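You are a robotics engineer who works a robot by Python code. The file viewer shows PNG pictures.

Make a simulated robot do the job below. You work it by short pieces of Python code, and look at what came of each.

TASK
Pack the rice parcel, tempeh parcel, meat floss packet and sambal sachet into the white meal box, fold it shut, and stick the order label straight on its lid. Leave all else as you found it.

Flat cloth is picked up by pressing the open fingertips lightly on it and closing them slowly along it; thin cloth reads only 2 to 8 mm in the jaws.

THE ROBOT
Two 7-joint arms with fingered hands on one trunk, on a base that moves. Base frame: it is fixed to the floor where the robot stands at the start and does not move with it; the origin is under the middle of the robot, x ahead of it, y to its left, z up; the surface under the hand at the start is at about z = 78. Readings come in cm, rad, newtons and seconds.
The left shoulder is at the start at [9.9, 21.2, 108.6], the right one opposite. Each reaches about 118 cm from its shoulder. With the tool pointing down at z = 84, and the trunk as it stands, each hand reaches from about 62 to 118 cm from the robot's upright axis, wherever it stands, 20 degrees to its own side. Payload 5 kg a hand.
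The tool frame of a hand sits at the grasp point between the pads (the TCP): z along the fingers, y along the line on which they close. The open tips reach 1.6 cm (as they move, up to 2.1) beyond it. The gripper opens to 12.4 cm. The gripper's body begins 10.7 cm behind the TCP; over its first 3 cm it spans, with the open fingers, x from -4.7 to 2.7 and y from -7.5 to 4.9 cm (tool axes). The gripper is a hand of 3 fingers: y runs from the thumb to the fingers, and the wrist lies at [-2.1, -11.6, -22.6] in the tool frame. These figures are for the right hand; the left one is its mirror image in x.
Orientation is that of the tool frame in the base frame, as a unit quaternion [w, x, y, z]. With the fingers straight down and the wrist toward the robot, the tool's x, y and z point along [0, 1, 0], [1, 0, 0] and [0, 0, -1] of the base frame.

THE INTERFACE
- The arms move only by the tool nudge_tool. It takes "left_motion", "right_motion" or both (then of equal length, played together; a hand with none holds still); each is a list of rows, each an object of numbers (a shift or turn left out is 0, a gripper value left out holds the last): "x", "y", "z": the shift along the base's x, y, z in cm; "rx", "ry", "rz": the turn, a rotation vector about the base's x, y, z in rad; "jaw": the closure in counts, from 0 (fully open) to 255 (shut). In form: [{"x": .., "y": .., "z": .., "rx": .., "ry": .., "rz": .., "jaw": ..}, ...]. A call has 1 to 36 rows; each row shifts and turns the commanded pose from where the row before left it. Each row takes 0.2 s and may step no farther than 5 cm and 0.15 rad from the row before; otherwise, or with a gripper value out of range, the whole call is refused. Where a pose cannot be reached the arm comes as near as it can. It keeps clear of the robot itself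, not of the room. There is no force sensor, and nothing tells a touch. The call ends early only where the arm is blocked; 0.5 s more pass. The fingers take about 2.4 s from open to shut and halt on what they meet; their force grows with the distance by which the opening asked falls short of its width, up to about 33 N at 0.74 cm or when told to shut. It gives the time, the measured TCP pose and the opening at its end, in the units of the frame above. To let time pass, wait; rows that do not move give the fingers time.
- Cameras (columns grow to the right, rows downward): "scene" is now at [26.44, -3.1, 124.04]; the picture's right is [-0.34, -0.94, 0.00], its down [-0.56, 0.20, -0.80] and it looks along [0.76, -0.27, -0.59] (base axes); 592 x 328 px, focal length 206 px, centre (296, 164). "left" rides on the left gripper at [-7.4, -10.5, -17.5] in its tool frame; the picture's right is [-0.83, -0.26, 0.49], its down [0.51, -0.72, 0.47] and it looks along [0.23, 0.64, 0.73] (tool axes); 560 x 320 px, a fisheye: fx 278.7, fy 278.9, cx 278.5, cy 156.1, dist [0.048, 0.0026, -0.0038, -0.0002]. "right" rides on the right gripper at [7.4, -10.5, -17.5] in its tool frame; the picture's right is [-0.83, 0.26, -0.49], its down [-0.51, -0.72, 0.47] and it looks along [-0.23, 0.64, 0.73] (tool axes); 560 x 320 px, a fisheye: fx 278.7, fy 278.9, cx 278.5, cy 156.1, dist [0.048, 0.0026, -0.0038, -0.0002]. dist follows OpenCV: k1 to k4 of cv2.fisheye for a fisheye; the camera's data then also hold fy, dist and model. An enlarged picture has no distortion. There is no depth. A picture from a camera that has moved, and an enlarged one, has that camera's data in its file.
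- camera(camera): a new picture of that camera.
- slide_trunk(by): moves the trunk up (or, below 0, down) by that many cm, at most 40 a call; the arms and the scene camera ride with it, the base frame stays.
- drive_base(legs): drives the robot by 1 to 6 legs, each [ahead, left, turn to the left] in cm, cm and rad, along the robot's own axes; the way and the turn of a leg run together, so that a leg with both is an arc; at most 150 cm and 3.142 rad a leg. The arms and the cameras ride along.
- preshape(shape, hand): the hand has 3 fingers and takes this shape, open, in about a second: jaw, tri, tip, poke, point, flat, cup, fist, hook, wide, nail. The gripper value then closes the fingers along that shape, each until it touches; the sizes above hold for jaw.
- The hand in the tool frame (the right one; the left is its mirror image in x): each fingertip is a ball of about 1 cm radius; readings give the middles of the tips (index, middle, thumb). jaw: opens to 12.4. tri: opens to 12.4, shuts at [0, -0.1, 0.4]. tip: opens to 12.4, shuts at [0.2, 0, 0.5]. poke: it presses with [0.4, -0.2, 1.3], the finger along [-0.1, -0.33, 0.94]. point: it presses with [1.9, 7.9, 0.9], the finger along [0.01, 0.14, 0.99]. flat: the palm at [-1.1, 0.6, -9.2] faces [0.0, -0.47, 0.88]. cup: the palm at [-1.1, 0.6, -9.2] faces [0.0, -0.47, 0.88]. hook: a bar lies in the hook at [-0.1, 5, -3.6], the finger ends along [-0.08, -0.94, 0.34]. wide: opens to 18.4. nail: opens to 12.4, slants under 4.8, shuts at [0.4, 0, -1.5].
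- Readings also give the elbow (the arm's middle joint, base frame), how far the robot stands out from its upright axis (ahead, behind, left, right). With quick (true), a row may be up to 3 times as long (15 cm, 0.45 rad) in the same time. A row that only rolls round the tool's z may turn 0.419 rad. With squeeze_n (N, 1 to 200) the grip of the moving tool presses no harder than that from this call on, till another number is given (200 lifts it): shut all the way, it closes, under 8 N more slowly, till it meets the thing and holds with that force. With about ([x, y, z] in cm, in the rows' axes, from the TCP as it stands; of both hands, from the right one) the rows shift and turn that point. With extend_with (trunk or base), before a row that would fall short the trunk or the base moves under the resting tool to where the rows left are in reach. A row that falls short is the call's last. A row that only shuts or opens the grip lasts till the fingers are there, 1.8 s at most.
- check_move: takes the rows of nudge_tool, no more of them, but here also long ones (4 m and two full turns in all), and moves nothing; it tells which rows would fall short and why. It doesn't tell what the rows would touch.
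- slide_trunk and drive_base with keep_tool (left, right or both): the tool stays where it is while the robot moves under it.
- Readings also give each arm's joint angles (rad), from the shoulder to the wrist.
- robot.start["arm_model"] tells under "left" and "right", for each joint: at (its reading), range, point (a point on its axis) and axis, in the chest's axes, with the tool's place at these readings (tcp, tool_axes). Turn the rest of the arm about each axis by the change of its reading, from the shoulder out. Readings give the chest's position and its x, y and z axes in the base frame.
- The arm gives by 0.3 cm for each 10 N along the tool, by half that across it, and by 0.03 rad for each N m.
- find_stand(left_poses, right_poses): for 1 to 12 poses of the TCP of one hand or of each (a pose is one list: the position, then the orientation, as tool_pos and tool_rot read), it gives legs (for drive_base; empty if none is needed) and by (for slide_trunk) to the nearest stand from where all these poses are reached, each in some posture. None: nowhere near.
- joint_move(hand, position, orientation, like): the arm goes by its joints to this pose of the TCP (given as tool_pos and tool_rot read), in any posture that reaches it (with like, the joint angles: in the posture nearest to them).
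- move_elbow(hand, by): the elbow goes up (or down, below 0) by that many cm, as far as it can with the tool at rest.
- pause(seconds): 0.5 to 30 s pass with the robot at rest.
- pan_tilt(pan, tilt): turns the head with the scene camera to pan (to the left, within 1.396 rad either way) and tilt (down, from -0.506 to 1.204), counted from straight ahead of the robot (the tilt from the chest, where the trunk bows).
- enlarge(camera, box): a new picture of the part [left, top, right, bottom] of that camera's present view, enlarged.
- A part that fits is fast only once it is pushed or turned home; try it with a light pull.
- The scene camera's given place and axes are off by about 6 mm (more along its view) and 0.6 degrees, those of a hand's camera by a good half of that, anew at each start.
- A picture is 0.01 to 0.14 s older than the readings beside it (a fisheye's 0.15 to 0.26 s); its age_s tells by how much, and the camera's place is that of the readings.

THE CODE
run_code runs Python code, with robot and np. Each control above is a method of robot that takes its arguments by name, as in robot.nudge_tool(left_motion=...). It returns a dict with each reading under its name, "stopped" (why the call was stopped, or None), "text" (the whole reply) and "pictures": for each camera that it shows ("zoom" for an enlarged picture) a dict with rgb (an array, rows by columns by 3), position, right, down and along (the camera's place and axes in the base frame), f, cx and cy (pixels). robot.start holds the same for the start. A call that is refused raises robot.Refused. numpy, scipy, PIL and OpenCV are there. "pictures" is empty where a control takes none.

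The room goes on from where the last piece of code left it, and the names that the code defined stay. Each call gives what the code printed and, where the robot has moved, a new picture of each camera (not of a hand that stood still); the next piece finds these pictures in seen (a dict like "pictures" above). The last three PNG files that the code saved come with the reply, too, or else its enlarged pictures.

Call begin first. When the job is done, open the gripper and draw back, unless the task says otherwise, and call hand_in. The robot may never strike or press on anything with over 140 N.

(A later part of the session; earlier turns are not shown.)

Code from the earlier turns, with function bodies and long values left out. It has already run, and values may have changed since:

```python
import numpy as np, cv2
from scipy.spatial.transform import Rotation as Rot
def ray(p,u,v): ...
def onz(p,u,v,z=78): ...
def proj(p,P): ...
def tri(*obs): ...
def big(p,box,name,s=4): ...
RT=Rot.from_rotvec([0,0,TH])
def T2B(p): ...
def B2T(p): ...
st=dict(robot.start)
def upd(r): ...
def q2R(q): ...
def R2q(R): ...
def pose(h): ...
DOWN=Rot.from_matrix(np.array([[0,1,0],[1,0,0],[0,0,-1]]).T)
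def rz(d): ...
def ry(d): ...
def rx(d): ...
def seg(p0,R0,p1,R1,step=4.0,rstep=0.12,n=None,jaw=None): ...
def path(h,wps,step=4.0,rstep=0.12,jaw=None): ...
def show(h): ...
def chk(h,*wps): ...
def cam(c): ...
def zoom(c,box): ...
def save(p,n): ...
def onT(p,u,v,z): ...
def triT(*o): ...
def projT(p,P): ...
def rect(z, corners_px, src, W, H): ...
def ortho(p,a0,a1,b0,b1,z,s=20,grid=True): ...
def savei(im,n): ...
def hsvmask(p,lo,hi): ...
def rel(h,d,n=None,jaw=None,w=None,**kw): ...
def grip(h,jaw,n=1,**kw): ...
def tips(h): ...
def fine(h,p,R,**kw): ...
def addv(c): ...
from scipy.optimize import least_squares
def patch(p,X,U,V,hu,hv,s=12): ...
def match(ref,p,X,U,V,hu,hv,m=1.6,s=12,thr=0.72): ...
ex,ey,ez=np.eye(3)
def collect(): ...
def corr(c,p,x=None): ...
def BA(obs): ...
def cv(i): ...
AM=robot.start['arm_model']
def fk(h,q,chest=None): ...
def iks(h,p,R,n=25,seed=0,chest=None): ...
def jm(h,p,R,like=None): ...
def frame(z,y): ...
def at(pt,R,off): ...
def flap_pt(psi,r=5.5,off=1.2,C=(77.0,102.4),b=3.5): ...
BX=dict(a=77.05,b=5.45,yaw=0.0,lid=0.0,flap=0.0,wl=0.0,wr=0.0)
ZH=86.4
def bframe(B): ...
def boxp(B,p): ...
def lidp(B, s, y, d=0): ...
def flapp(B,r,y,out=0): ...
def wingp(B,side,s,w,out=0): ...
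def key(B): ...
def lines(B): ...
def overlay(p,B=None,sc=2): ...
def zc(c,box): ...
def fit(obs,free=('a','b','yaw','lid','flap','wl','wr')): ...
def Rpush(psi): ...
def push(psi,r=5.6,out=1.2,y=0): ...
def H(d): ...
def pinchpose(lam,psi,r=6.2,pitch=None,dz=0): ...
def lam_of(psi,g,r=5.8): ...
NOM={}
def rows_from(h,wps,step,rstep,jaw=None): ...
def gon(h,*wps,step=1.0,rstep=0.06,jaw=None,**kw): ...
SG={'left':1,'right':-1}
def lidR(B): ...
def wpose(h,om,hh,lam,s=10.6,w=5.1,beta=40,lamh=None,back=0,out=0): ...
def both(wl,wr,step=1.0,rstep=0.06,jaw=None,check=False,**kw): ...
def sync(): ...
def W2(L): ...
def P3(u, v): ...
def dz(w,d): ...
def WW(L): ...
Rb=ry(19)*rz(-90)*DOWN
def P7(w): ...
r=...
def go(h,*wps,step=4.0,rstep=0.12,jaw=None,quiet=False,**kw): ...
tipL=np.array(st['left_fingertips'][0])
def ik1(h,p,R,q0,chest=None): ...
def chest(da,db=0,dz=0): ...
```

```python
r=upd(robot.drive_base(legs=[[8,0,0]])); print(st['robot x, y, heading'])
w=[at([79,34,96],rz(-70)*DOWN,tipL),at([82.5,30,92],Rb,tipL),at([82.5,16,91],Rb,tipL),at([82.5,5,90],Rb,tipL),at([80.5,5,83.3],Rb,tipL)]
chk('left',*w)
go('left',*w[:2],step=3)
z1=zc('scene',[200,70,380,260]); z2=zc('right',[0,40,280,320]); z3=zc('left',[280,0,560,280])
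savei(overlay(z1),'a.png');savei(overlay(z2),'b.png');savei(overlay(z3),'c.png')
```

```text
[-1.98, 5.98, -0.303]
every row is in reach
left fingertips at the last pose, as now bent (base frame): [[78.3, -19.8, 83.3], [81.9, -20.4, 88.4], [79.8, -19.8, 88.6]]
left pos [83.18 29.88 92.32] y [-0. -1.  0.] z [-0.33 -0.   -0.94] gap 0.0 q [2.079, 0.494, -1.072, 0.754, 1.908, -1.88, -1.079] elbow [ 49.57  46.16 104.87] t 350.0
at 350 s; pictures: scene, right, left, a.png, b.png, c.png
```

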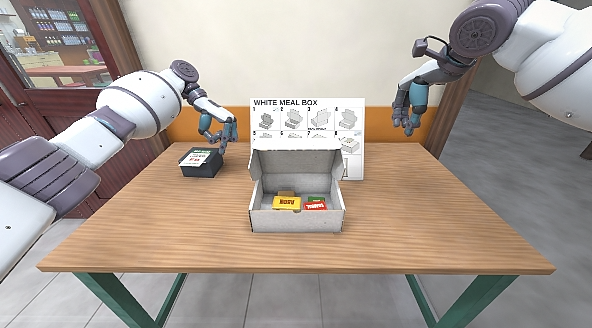

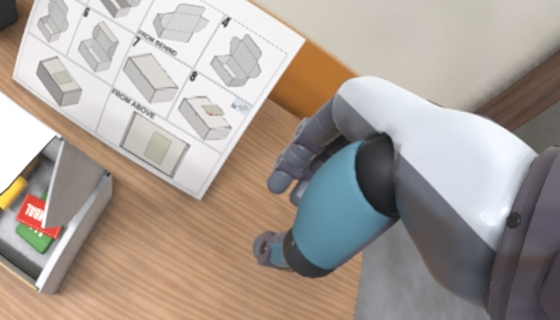

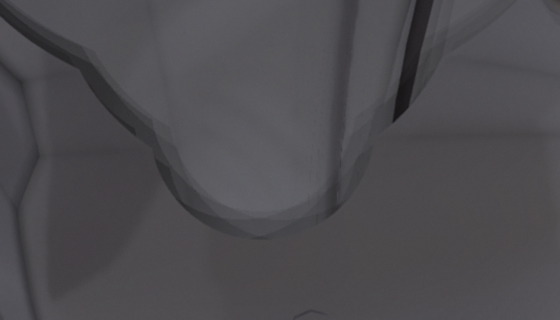

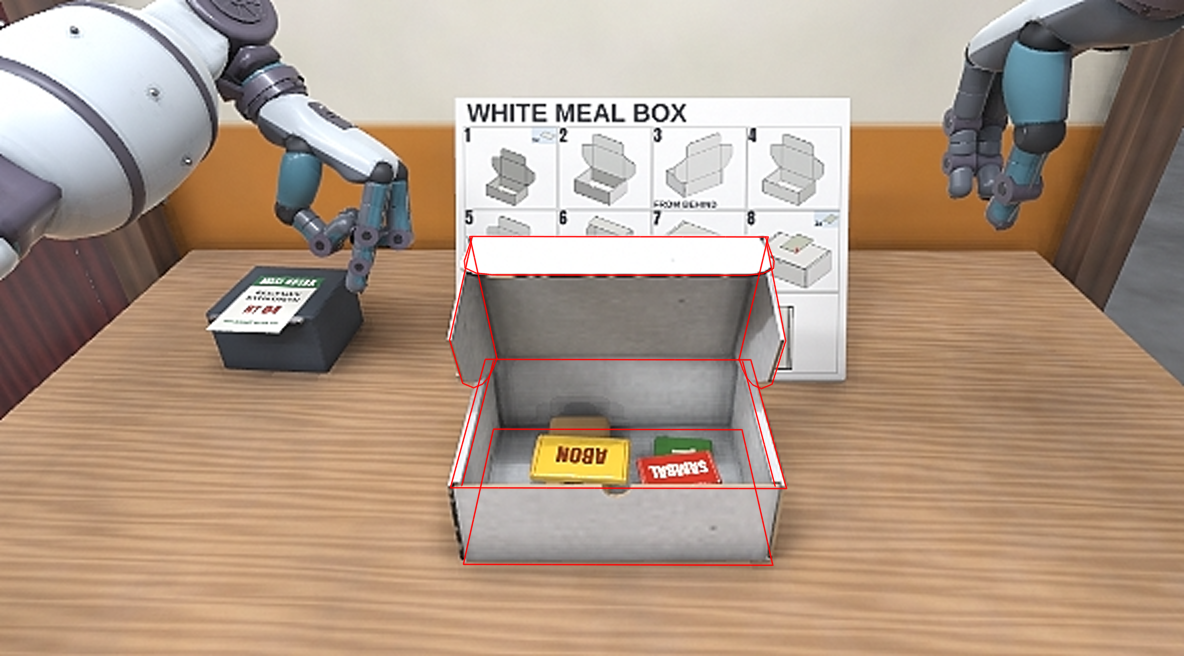

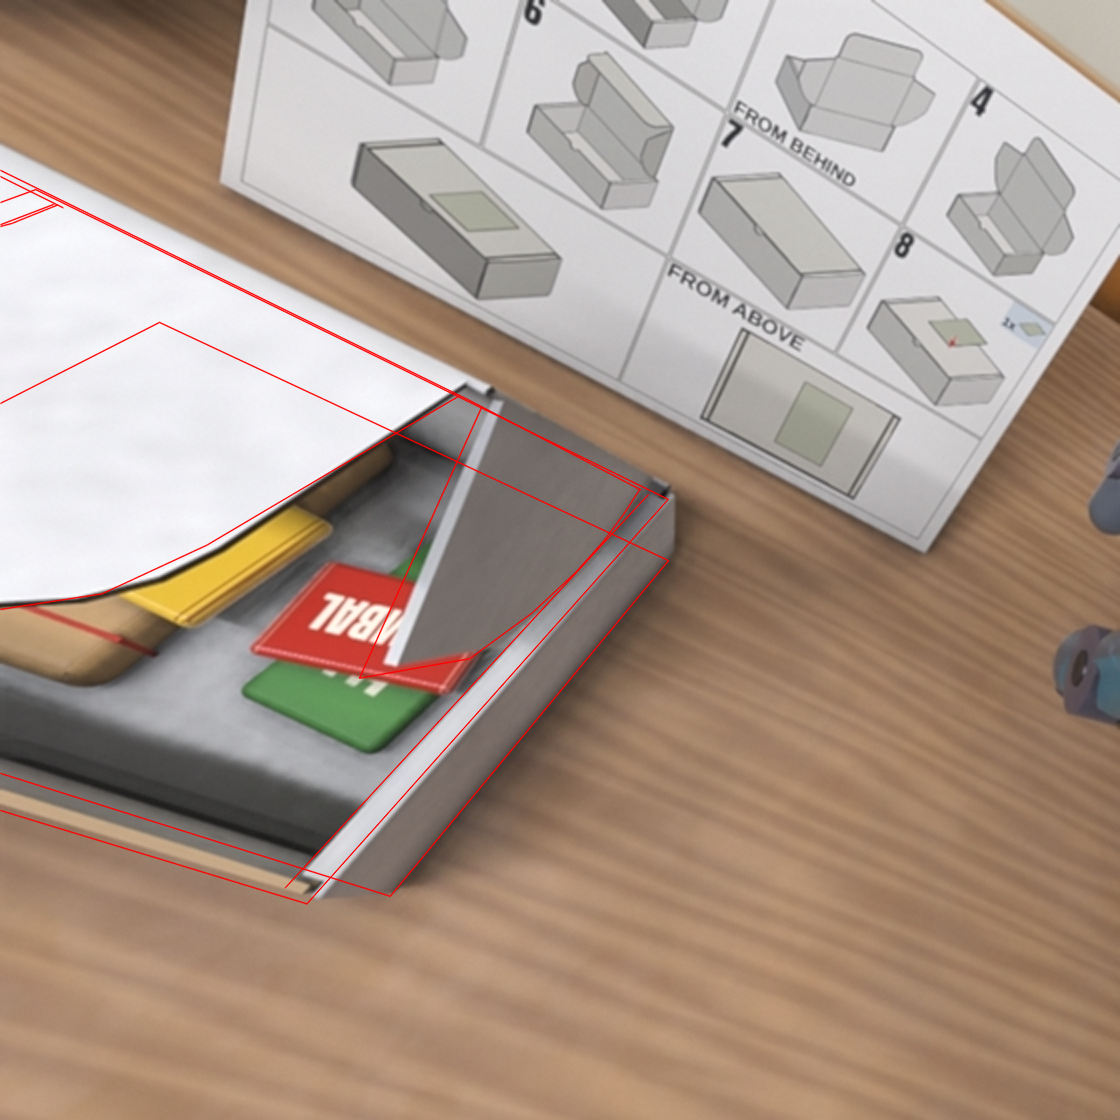

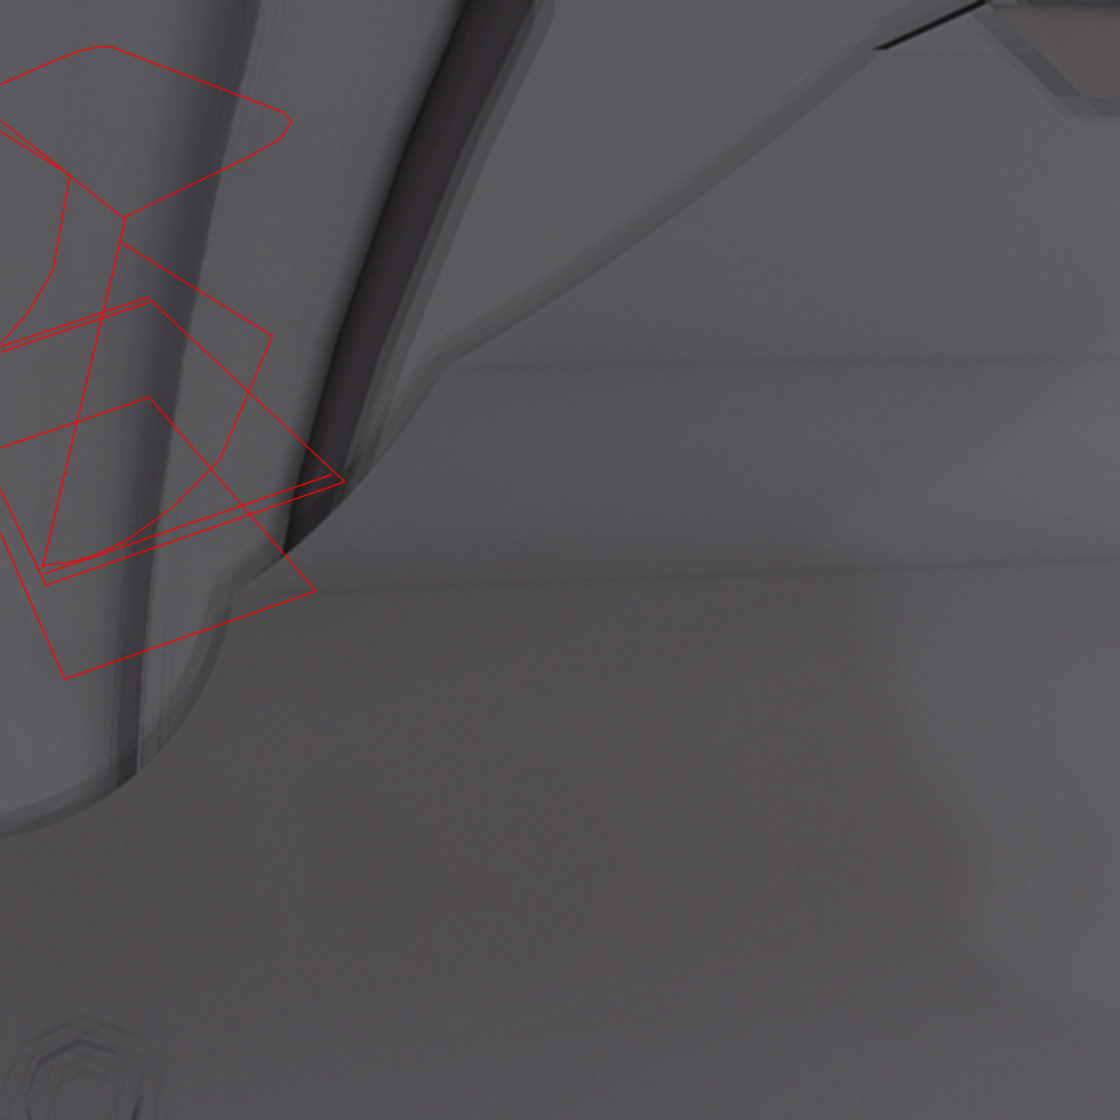

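```python
Rb=rx(-15)*ry(19)*rz(-90)*DOWN
w=[at([82.5,26,91],Rb,tipL),at([82.5,16,90],Rb,tipL),at([82,7,88],Rb,tipL),at([80.5,7,83.3],Rb,tipL)]
chk('left',*w)
go('left',*w[:2],step=2.5)
print(fk('left',st['left_joint angles'])[2][3:])
save(zoom('scene',[130,50,380,260]),'a.png')
```

```text
every row is in reach
left fingertips at the last pose, as now bent (base frame): [[79.0, -17.7, 83.3], [82.9, -17.1, 88.1], [80.8, -16.4, 88.3]]
left pos [83.18 16.43 90.29] y [ 0.01 -0.97  0.25] z [-0.32 -0.24 -0.92] gap 0.0 q [1.958, 0.415, -0.972, 0.846, 2.03, -1.7, -1.016] elbow [ 49.82  42.98 100.12] t 352.1
[[ 49.89  42.83  99.91]
 [ 64.37  41.6  101.1 ]
 [ 92.43  32.84 107.23]
 [ 91.04  28.58 104.05]]
at 352 s; pictures: scene, left, a.png
```

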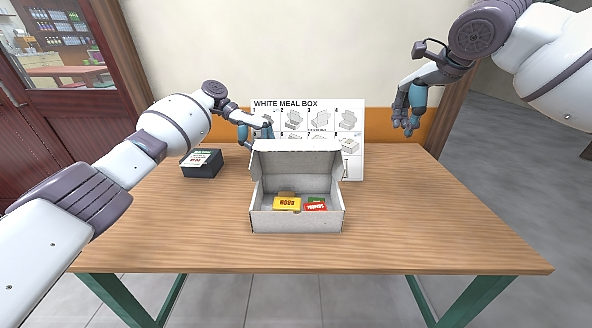

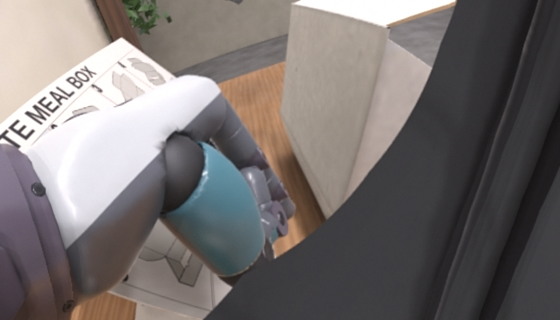

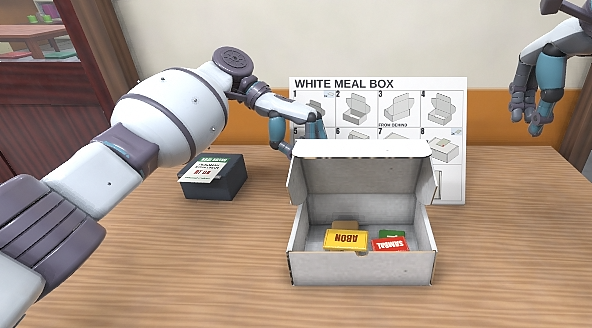

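```python
Rb=rx(-15)*ry(12)*rz(-90)*DOWN
go('left',at([81.8,7,88],Rb,tipL),at([80.8,7,83.3],Rb,tipL),step=2)
fine('left',*at([79.35,7,83.3],Rb,tipL),step=0.6)
print(tips('left'),fk('left',st['left_joint angles'])[2][3:])
z1=zc('scene',[200,70,380,260]); z2=zc('right',[0,40,280,320])
savei(overlay(z1),'a.png');savei(overlay(z2),'b.png')
```

```text
left pos [81.37  6.97 83.62] y [-0.   -0.96  0.27] z [-0.21 -0.26 -0.94] gap 0.0 q [1.845, 0.41, -0.998, 1.075, 1.96, -1.45, -0.979] elbow [48.82 42.75 94.52] t 354.3
left pos [80.03  7.1  83.53] y [-0.01 -0.96  0.26] z [-0.21 -0.26 -0.94] gap 0.0 q [1.836, 0.443, -1.012, 1.141, 1.97, -1.428, -0.955] elbow [48.07 43.81 93.94] t 356.1
[[79.46  6.95 83.18]
 [82.44  8.84 88.47]
 [80.31  8.81 88.16]] [[ 48.    43.96  94.27]
 [ 61.76  39.29  95.45]
 [ 86.88  23.92 101.33]
 [ 85.95  19.61  98.05]]
at 356 s; pictures: scene, left, a.png, b.png
```

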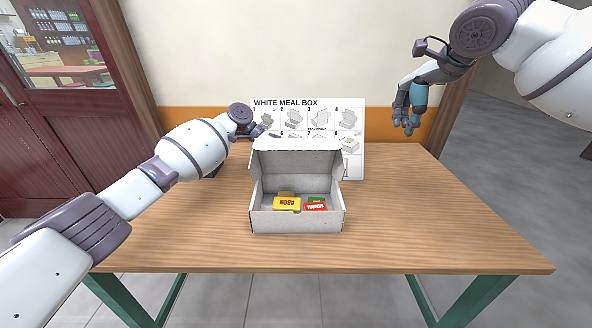

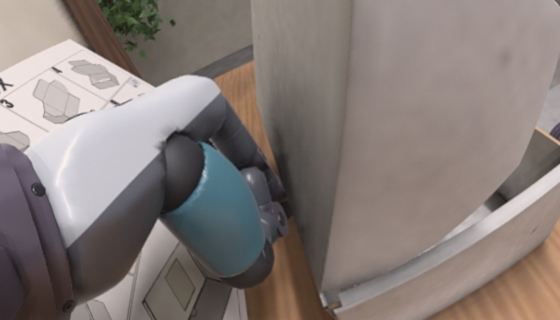

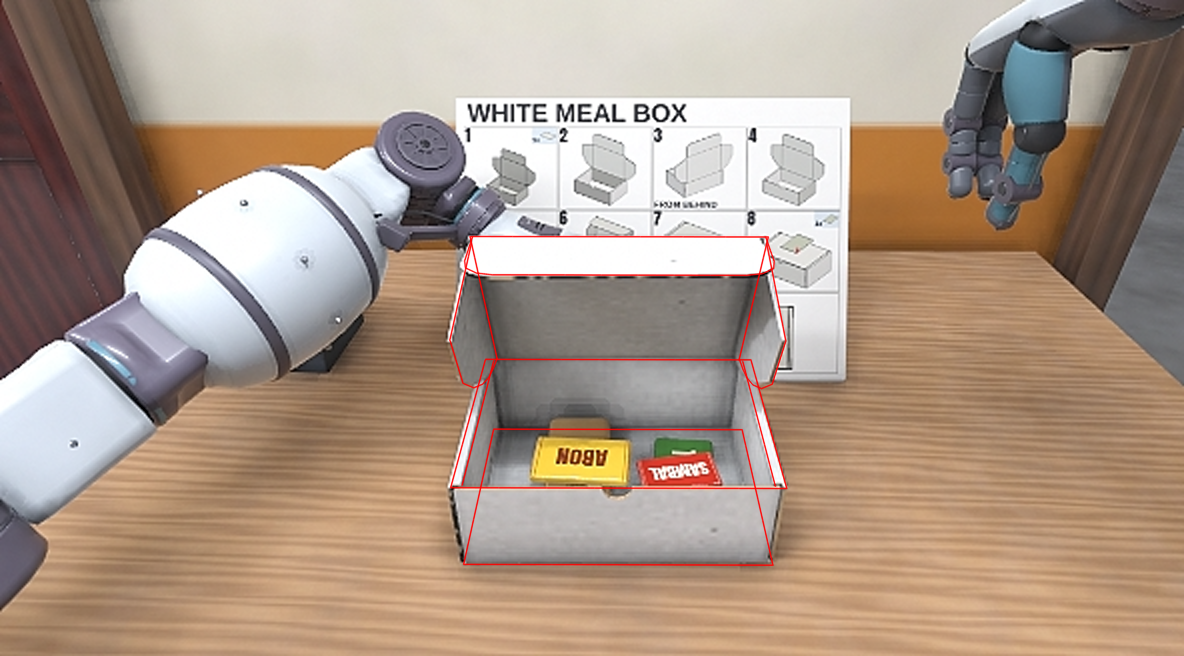

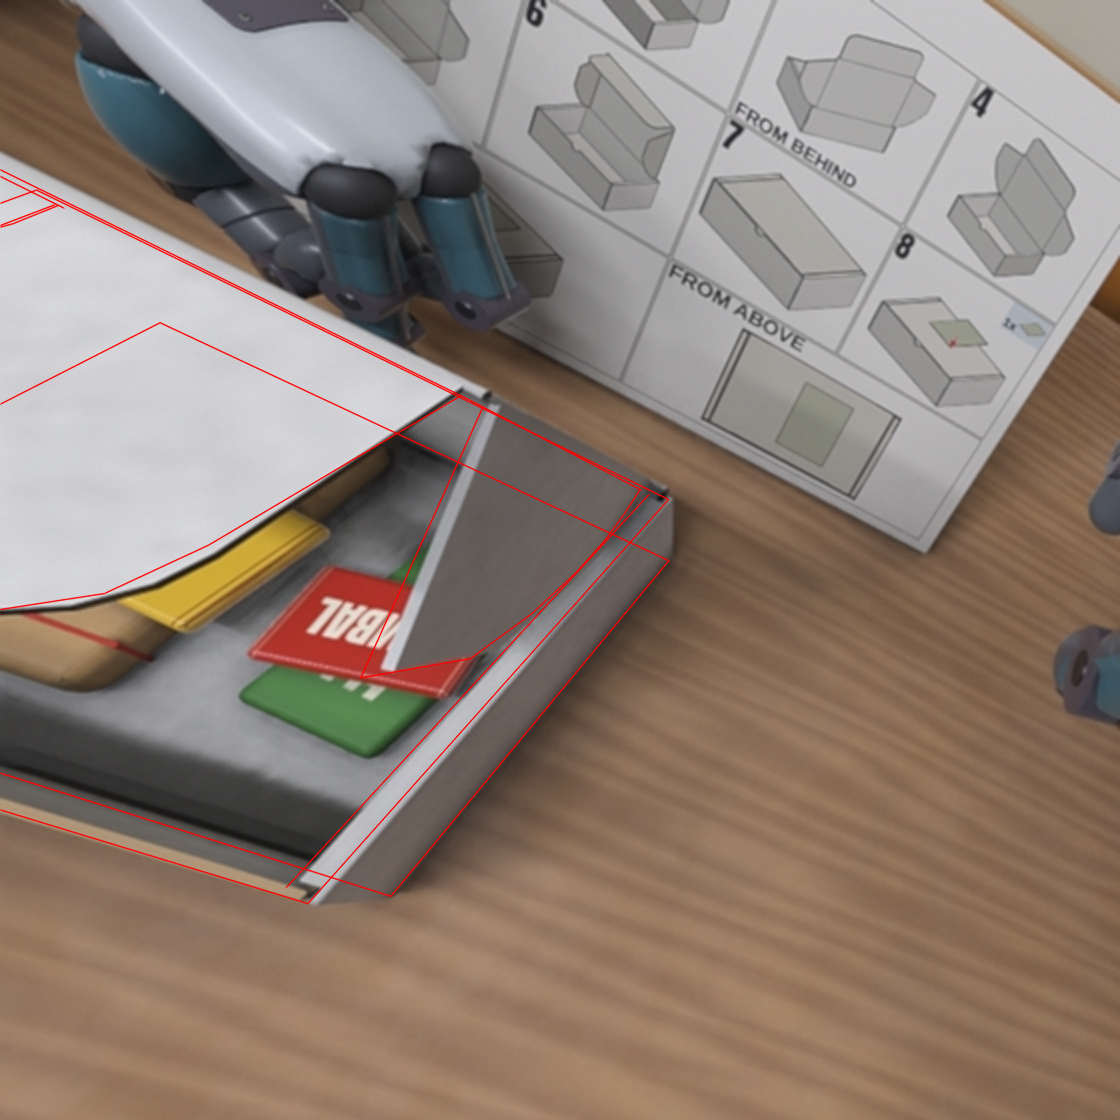

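```python
from scipy.optimize import brentq
BX.update(a=77.9,b=4.8); BF=dict(BX)
grip('right',130,n=2,squeeze_n=30)
TB=np.array([0,-4.07,0.35]); FB2=np.array([-0.35,4.06,0.45])
YP=1.4
def jig(lam,psi,r=3.6,out=1.2,hov=0.3,verbose=False):
    B=dict(BF,lid=lam,flap=psi); T=flapp(B,r,YP,out)
    f=lambda s: np.linalg.norm(lidp(B,s,YP,-1.3-hov)-T)-8.13
    s=brentq(f,2,15.5); d=lidp(B,s,YP,-1.3-hov)-T
    pitch=max(0,np.degrees(np.arctan2(d[2],np.hypot(d[0],d[1])))+0.7)
    if verbose: print(lam,psi,'T',T,'s',round(s,1),'pitch',round(pitch,1),'tip',flapp(B,7.5,0)-boxp(B,[0,0,ZH]))
    return at(T,rz(BF['yaw'])*ry(-pitch)*DOWN,TB)
PL=[(19.5,65),(27,68),(35,72),(42,78),(48,86),(53,96),(57,105),(60,109),(63,109),(66,108),(70,106),(72,105)]
W=[jig(*a,verbose=True) for a in PL]
pre=jig(19.5,65,out=4)
chk('right',([70,-10,109],DOWN),pre,*W)
go('right',([70,-10,109],DOWN),pre)
fine('right',*jig(19.5,65,out=1.6),step=1)
NOM['right']=jig(19.5,65,out=1.6)
gon('right',*W[:3],step=0.6)
Bp=dict(BF,lid=35,flap=72,wl=85,wr=85)
z1=zc('scene',[220,110,370,250]); z3=zc('left',[280,40,560,320])
savei(overlay(z1,Bp),'a.png');savei(overlay(z3,Bp),'c.png')
```

```text
right gap 5.8 tips [[0.85, 3.86, 0.53], [-1.62, 4.05, 0.47], [-0.03, -4.1, 0.33]]
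19.5 65 T [ 69.08   6.14 103.02] s 11.7 pitch 0 tip [-12.81  -0.08  15.8 ]
27 68 T [ 66.94   6.13 101.54] s 11.7 pitch 0 tip [-14.73  -0.1   13.6 ]
35 72 T [64.92  6.11 99.6 ] s 11.6 pitch 0 tip [-16.35  -0.11  10.91]
42 78 T [63.47  6.1  97.53] s 11.4 pitch 0 tip [-17.2   -0.11   8.14]
48 86 T [62.58  6.1  95.47] s 11.1 pitch 0 tip [-17.28  -0.11   5.5 ]
53 96 T [62.23  6.1  93.56] s 10.7 pitch 4.4 tip [-16.64  -0.11   3.2 ]
57 105 T [62.22  6.1  92.06] s 10.1 pitch 9.2 tip [-15.74  -0.1    1.58]
60 109 T [62.17  6.1  91.1 ] s 9.9 pitch 12.3 tip [-15.29  -0.1    0.64]
63 109 T [61.95  6.09 90.27] s 9.9 pitch 15.3 tip [-15.3   -0.1   -0.16]
66 108 T [61.7   6.09 89.45] s 9.9 pitch 18.3 tip [-15.4   -0.1   -0.95]
70 106 T [61.41  6.09 88.36] s 10.1 pitch 22.2 tip [-15.56  -0.1   -2.01]
72 105 T [61.29  6.09 87.81] s 10.1 pitch 24.2 tip [-15.61  -0.1   -2.55]
every row is in reach
right fingertips at the last pose, as now bent (base frame): [[67.5, -14.2, 91.1], [66.9, -16.7, 91.1], [60.3, -12.9, 87.9]]
right pos [ 73.64   5.99 106.36] y [ 1.  0. -0.] z [-0. -0. -1.] gap 5.8 q [2.321, 0.501, -1.272, 1.796, 1.127, -1.696, 1.203] elbow [ 49.62 -35.78 114.31] t 360.1
right pos [ 73.13   6.21 103.83] y [1.   0.01 0.  ] z [ 0. -0. -1.] gap 5.8 q [2.285, 0.515, -1.281, 1.838, 1.1, -1.681, 1.22] elbow [ 49.6  -36.51 112.65] t 361.9
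right pos [ 68.83   6.03 100.29] y [1.   0.01 0.  ] z [ 0. -0. -1.] gap 6.28 q [2.225, 0.548, -1.293, 1.977, 1.061, -1.702, 1.316] elbow [ 48.83 -38.08 110.88] t 364.5
  dev [-0.16 -0.11  0.34] [-0.13 -0.19  0.3 ] [[0.87, 4.12, 0.49], [-1.5, 4.05, 0.58], [0.12, -4.14, 0.3]]
at 365 s; pictures: scene, right, a.png, c.png
```

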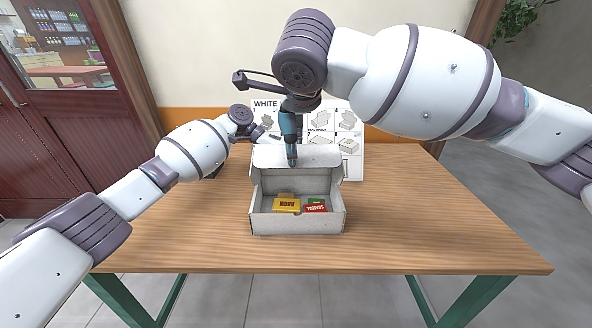

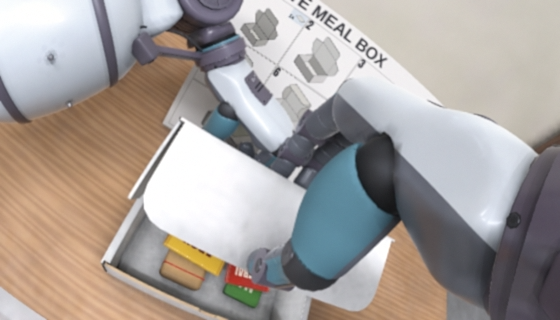

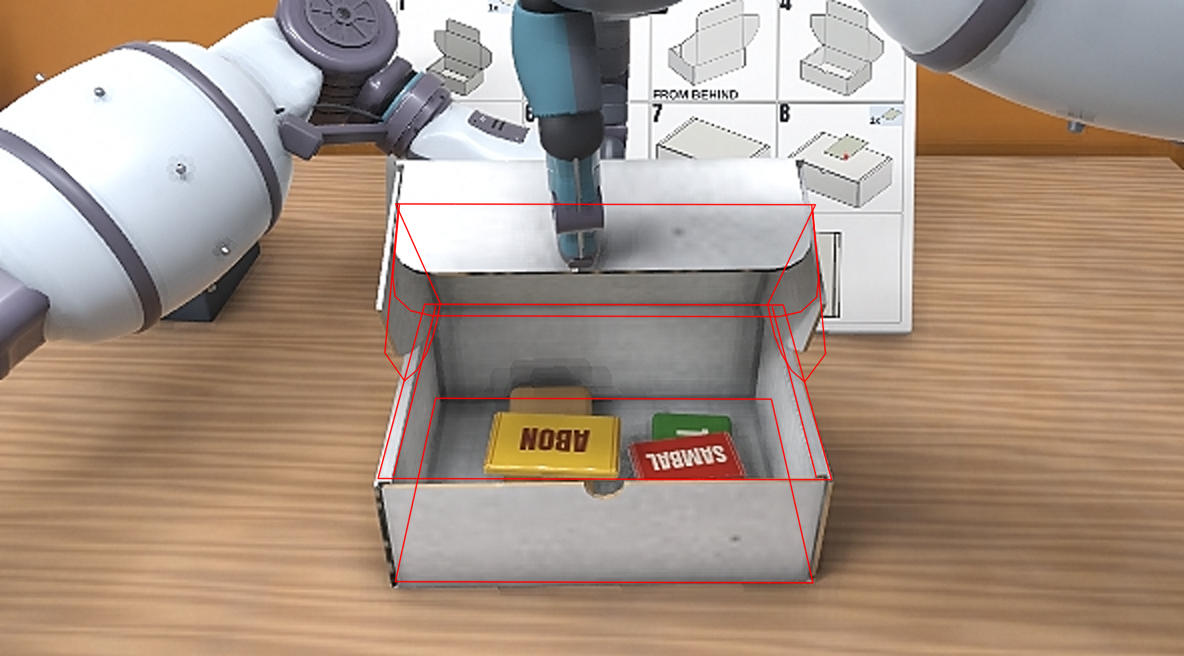

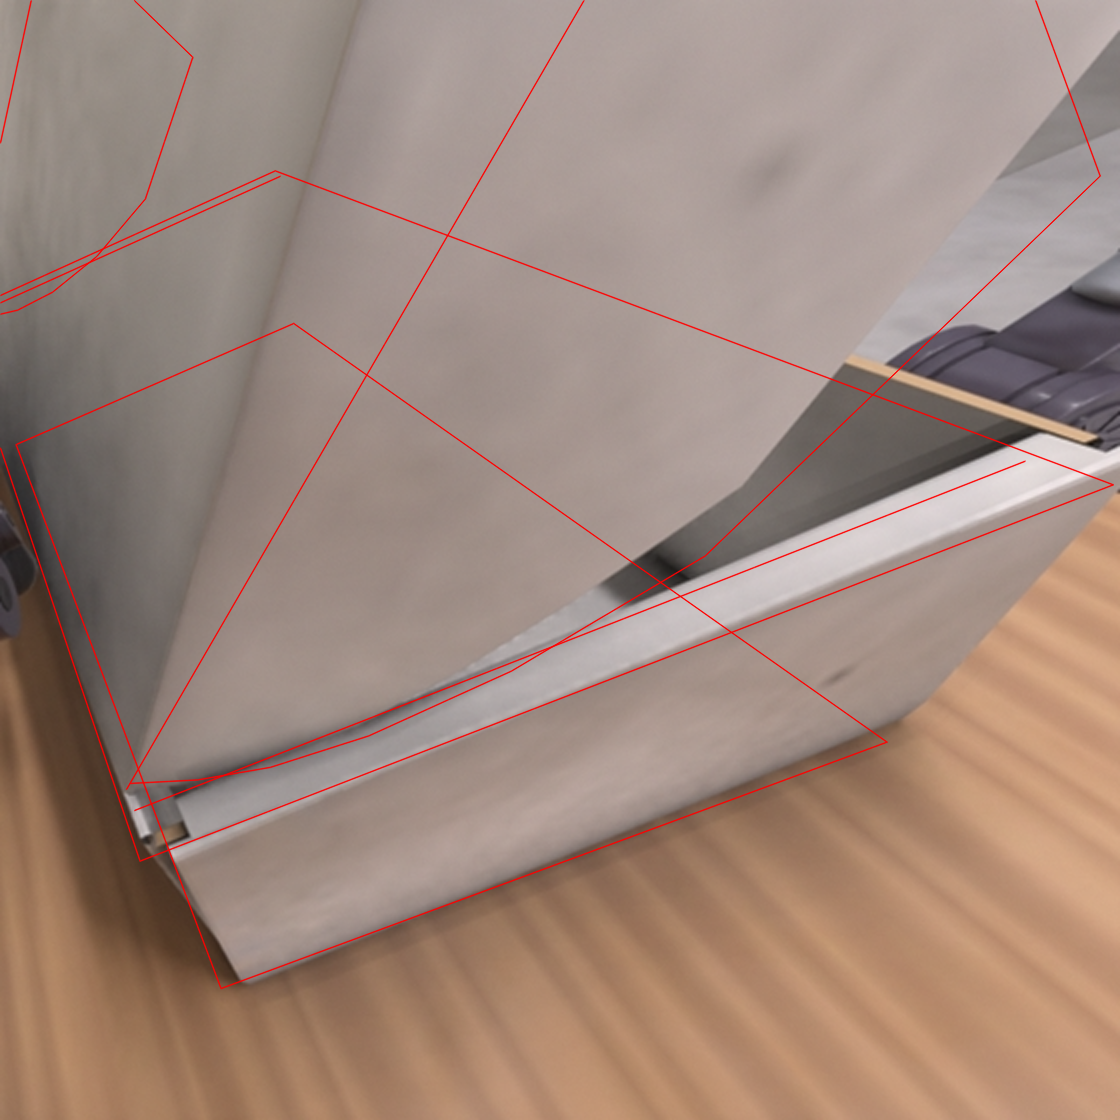

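```python
zA=zoom('scene',[245,135,350,205])
p,R=NOM['right']
gon('right',(p+[0,0,3],R),(p+[-2,0,7],R),step=1)
z1=zc('scene',[220,110,370,250]); z3=zc('left',[280,40,560,320])
save(zA,'b.png')
savei(overlay(z1),'a.png');savei(overlay(z3),'c.png')
```

```text
right pos [ 66.98   6.04 107.1 ] y [1.   0.01 0.  ] z [ 0.  0. -1.] gap 5.91 q [2.325, 0.536, -1.241, 1.963, 1.171, -1.77, 1.311] elbow [ 48.61 -37.47 114.62] t 366.6
  dev [-0.01 -0.1   0.15] [0.   0.   0.23] [[0.92, 4.0, 0.44], [-1.55, 3.96, 0.46], [-0.03, -4.01, 0.41]]
at 367 s; pictures: scene, right, b.png, a.png, c.png
```

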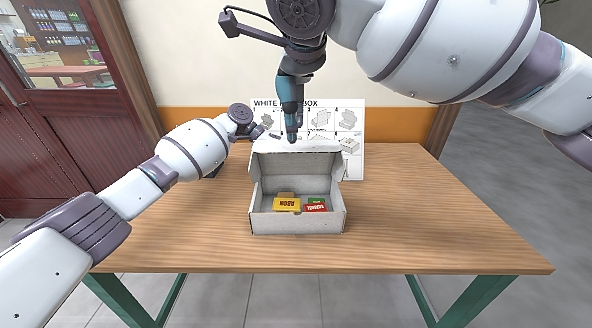

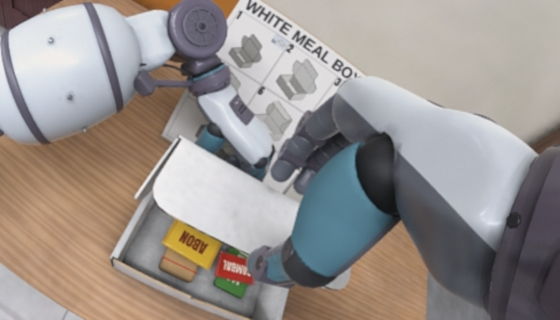

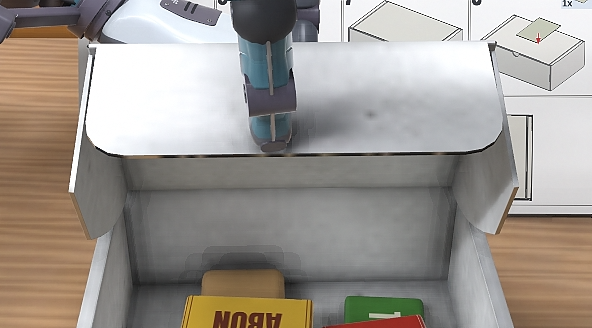

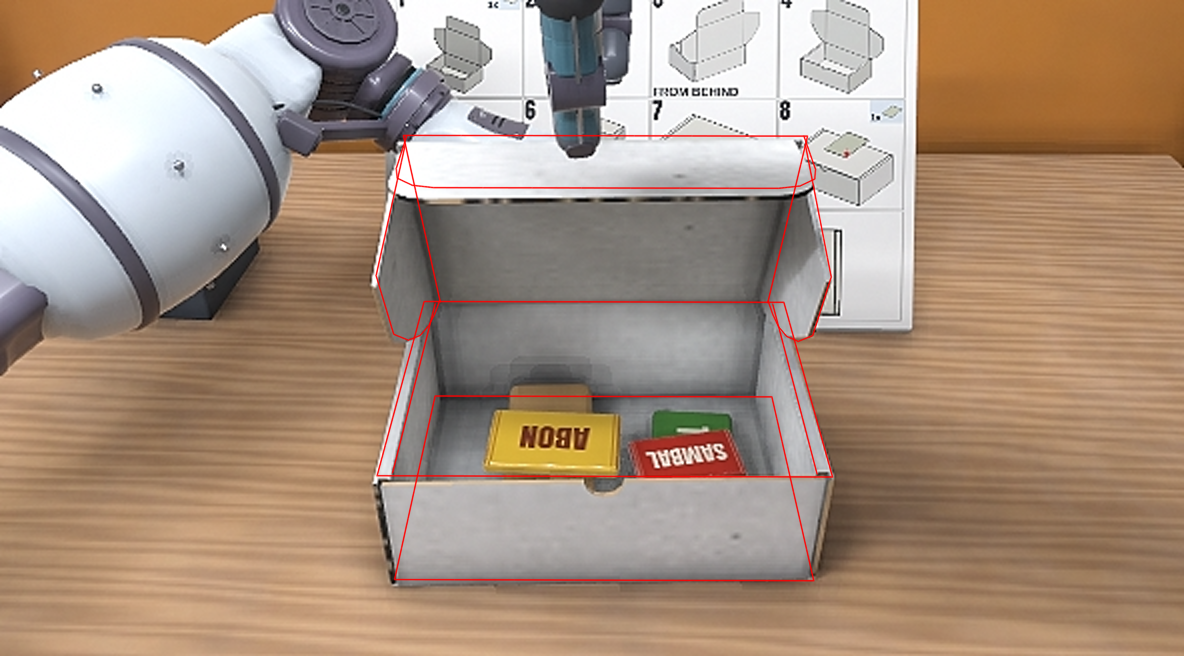

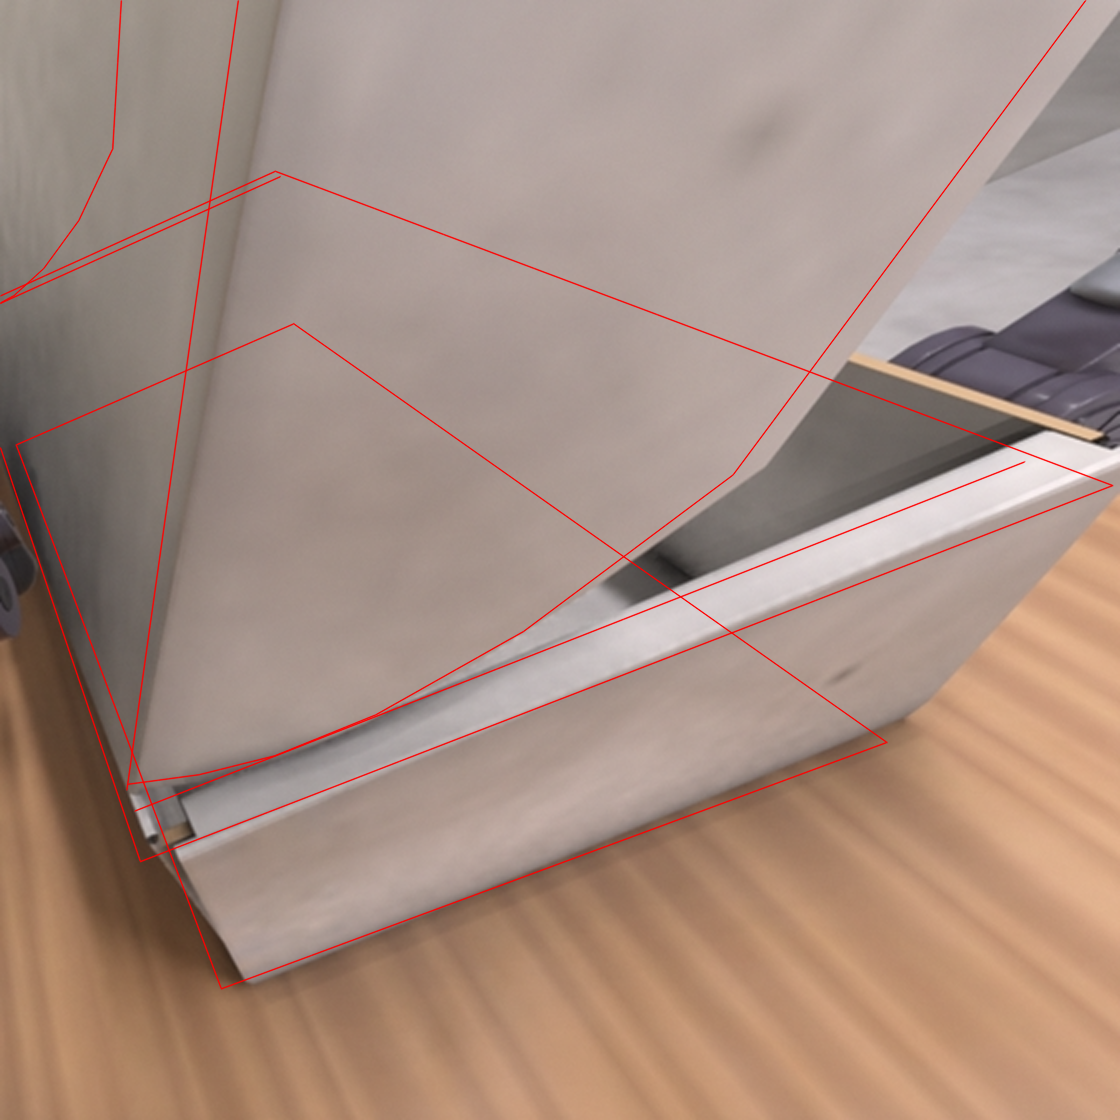

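```python
grip('right',70,n=2)
FB3=np.mean(np.array(st['right_fingertips'])[:2],0)
def crease(lam,up=1.25,ang=15):
    c=lidp(dict(BF,lid=lam),16.05,0.5); t=np.radians(ang)
    return at(c+up*np.array([np.sin(t),0,np.cos(t)]),DOWN,FB3)
fine('right',*crease(21,up=2.2),step=1.5)
NOM['right']=crease(21,up=2.2)
gon('right',crease(21),crease(25),crease(28),step=0.4)
z3=zc('left',[280,40,560,320]);savei(overlay(z3,dict(BF,lid=28,wl=85,wr=85)),'c.png')
z1=zc('scene',[220,110,370,250]);savei(overlay(z1,dict(BF,lid=28,wl=85,wr=85)),'a.png')
```

```text
right gap 9.06 tips [[0.88, 5.39, 0.46], [-1.56, 5.41, 0.53], [-0.09, -5.61, 0.38]]
right pos [ 67.26   5.57 104.04] y [1. 0. 0.] z [ 0.  0. -1.] gap 9.07 q [2.281, 0.552, -1.258, 1.99, 1.127, -1.752, 1.326] elbow [ 48.53 -37.98 112.96] t 368.7
right pos [ 65.1    5.55 102.25] y [1.   0.   0.01] z [ 0.01 -0.   -1.  ] gap 9.11 q [2.292, 0.565, -1.276, 2.054, 1.127, -1.759, 1.379] elbow [ 48.28 -38.78 112.32] t 371.0
  dev [-0.19 -0.04 -0.02] [-0.15 -0.6   0.04] [[0.88, 5.39, 0.46], [-1.57, 5.54, 0.41], [-0.09, -5.61, 0.38]]
at 371 s; pictures: scene, right, c.png, a.png
```

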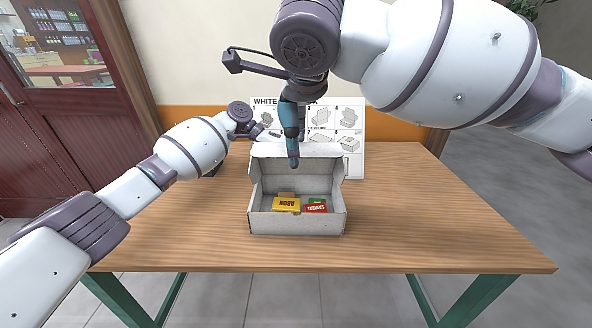

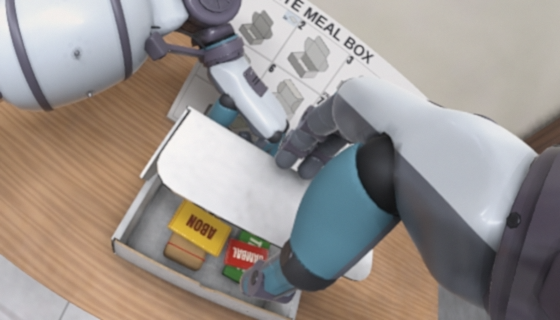

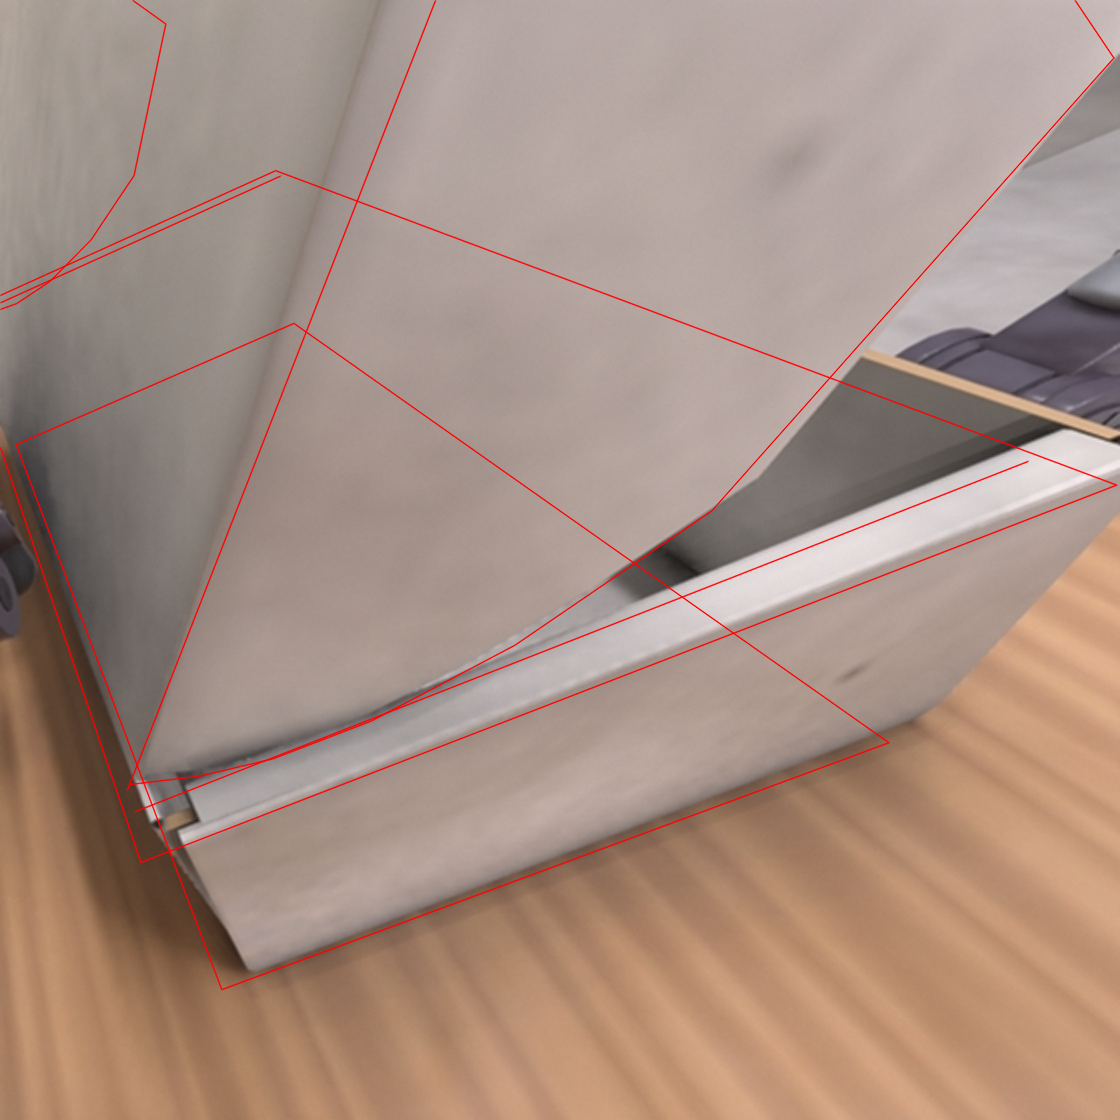

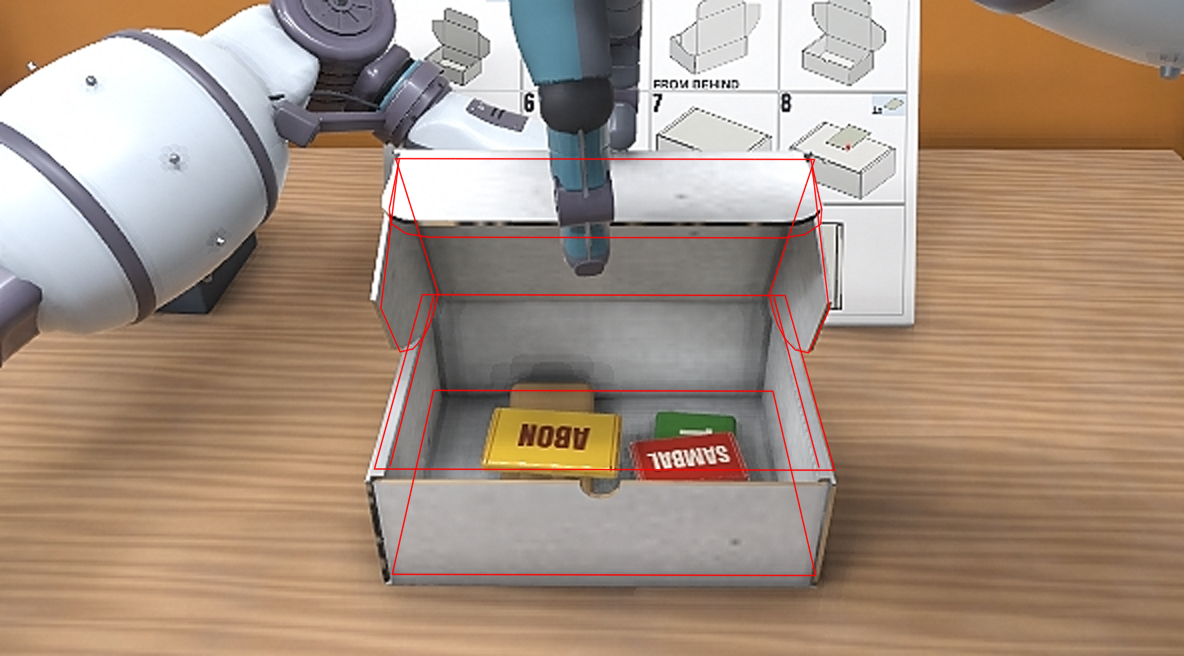

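```python
p,R=NOM['right']
gon('right',(p+[1.5,0,2],R),(p+[1,0,6],R),step=1.5)
go('right',([68,-22,106],DOWN))
upd(robot.preshape(shape='jaw',hand='right')); upd(robot.preshape(shape='poke',hand='right'))
go('left',at([81.5,7,88],Rb,tipL),at([82,16,90],Rb,tipL),at([82,30,93],Rb,tipL),step=2.5)
upd(robot.pause(seconds=0.5))
tipR=np.array(st['right_fingertips'][0]); tipL=np.array(st['left_fingertips'][0]); print(st['right_fingertips'],st['left_fingertips'])
TIP={'left':tipL,'right':tipR}
def sq(h,om,lam,s=11.8,w=3.8,out=1.2,hh=22,beta=28):
    sg=SG[h]; B=dict(BF,lid=lam,wl=om,wr=om); c=wingp(B,sg,s,w,out)
    t=np.radians(hh); b=np.radians(beta)
    u=np.array([-np.sin(t),sg*np.cos(t),0]); n=np.array([np.cos(t),sg*np.sin(t),0])
    return at(c,rz(BF['yaw'])*frame(-np.cos(b)*u-np.sin(b)*ez,n),TIP[h])
for h in SG:
    for a in ((80,21),(98,21),(98,63)): print(h,ik1(h,*sq(h,*a),st[h+'_joint angles']))
go('left',at([76,32,98],rz(-50)*DOWN,tipL),sq('left',80,21,out=7),step=3)
go('right',sq('right',80,21,out=7),step=3)
z1=zc('scene',[220,110,370,250]); z2=zc('right',[0,40,280,320]); z3=zc('left',[280,40,560,320])
savei(overlay(z1),'a.png');savei(overlay(z2),'b.png');savei(overlay(z3),'c.png')
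```

```text
right pos [ 66.08   5.7  108.1 ] y [ 1.  0. -0.] z [-0. -0. -1.] gap 9.04 q [2.388, 0.543, -1.26, 1.97, 1.222, -1.772, 1.333] elbow [ 48.34 -37.98 116.63] t 372.7
  dev [-0.2   0.11 -0.17] [-0.09  0.07  0.2 ] [[0.88, 5.39, 0.46], [-1.6, 5.4, 0.53], [-0.09, -5.61, 0.38]]
right pos [ 68.11 -21.65 106.15] y [ 1.   -0.01  0.  ] z [ 0.  0. -1.] gap 9.04 q [2.255, 1.07, -1.178, 2.03, 1.262, -1.574, 0.916] elbow [ 32.23 -56.28 111.71] t 374.7
left pos [82.58 30.12 93.53] y [ 0.01 -0.97  0.26] z [-0.21 -0.25 -0.95] gap 0.0 q [1.981, 0.604, -0.949, 0.899, 2.056, -1.751, -1.129] elbow [ 46.17  50.77 102.  ] t 380.3
[[0.37, 0.11, 0.42], [-1.3, -0.48, -5.64], [0.82, -0.35, -5.0]] [[-0.48, 0.06, 0.49], [1.26, -0.39, -5.61], [-0.76, -0.43, -4.86]]
left (0.0, 0.26, array([ 1.18,  0.86, -0.41,  2.25,  0.74, -1.02,  1.7 ]))
left (0.0, 0.25, array([ 1.18,  0.84, -0.42,  2.26,  0.71, -1.04,  1.71]))
left (0.0, 0.18, array([ 0.94,  0.86, -0.38,  2.33,  0.58, -0.93,  1.73]))
right (0.0, 0.27, array([ 1.2 ,  0.93, -0.45,  2.25,  0.76, -0.97,  1.74]))
right (0.0, 0.25, array([ 1.2 ,  0.9 , -0.45,  2.26,  0.73, -0.99,  1.75]))
right (0.01, 0.18, array([ 0.99,  0.97, -0.46,  2.33,  0.56, -0.86,  1.83]))
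left pos [70.78 24.32 96.05] y [0.93 0.38 0.01] z [ 0.34 -0.81 -0.47] gap 0.0 q [1.518, 1.239, -0.888, 2.199, 0.791, -0.654, 1.932] elbow [21.18 70.48 98.96] t 385.4
right pos [ 71.2  -14.99  96.45] y [ 0.93 -0.37  0.  ] z [ 0.33  0.82 -0.47] gap 0.0 q [1.724, 1.297, -1.119, 2.19, 0.785, -0.585, 2.002] elbow [ 21.54 -61.33 102.71] t 387.9
at 388 s; pictures: scene, right, left, a.png, b.png, c.png
```

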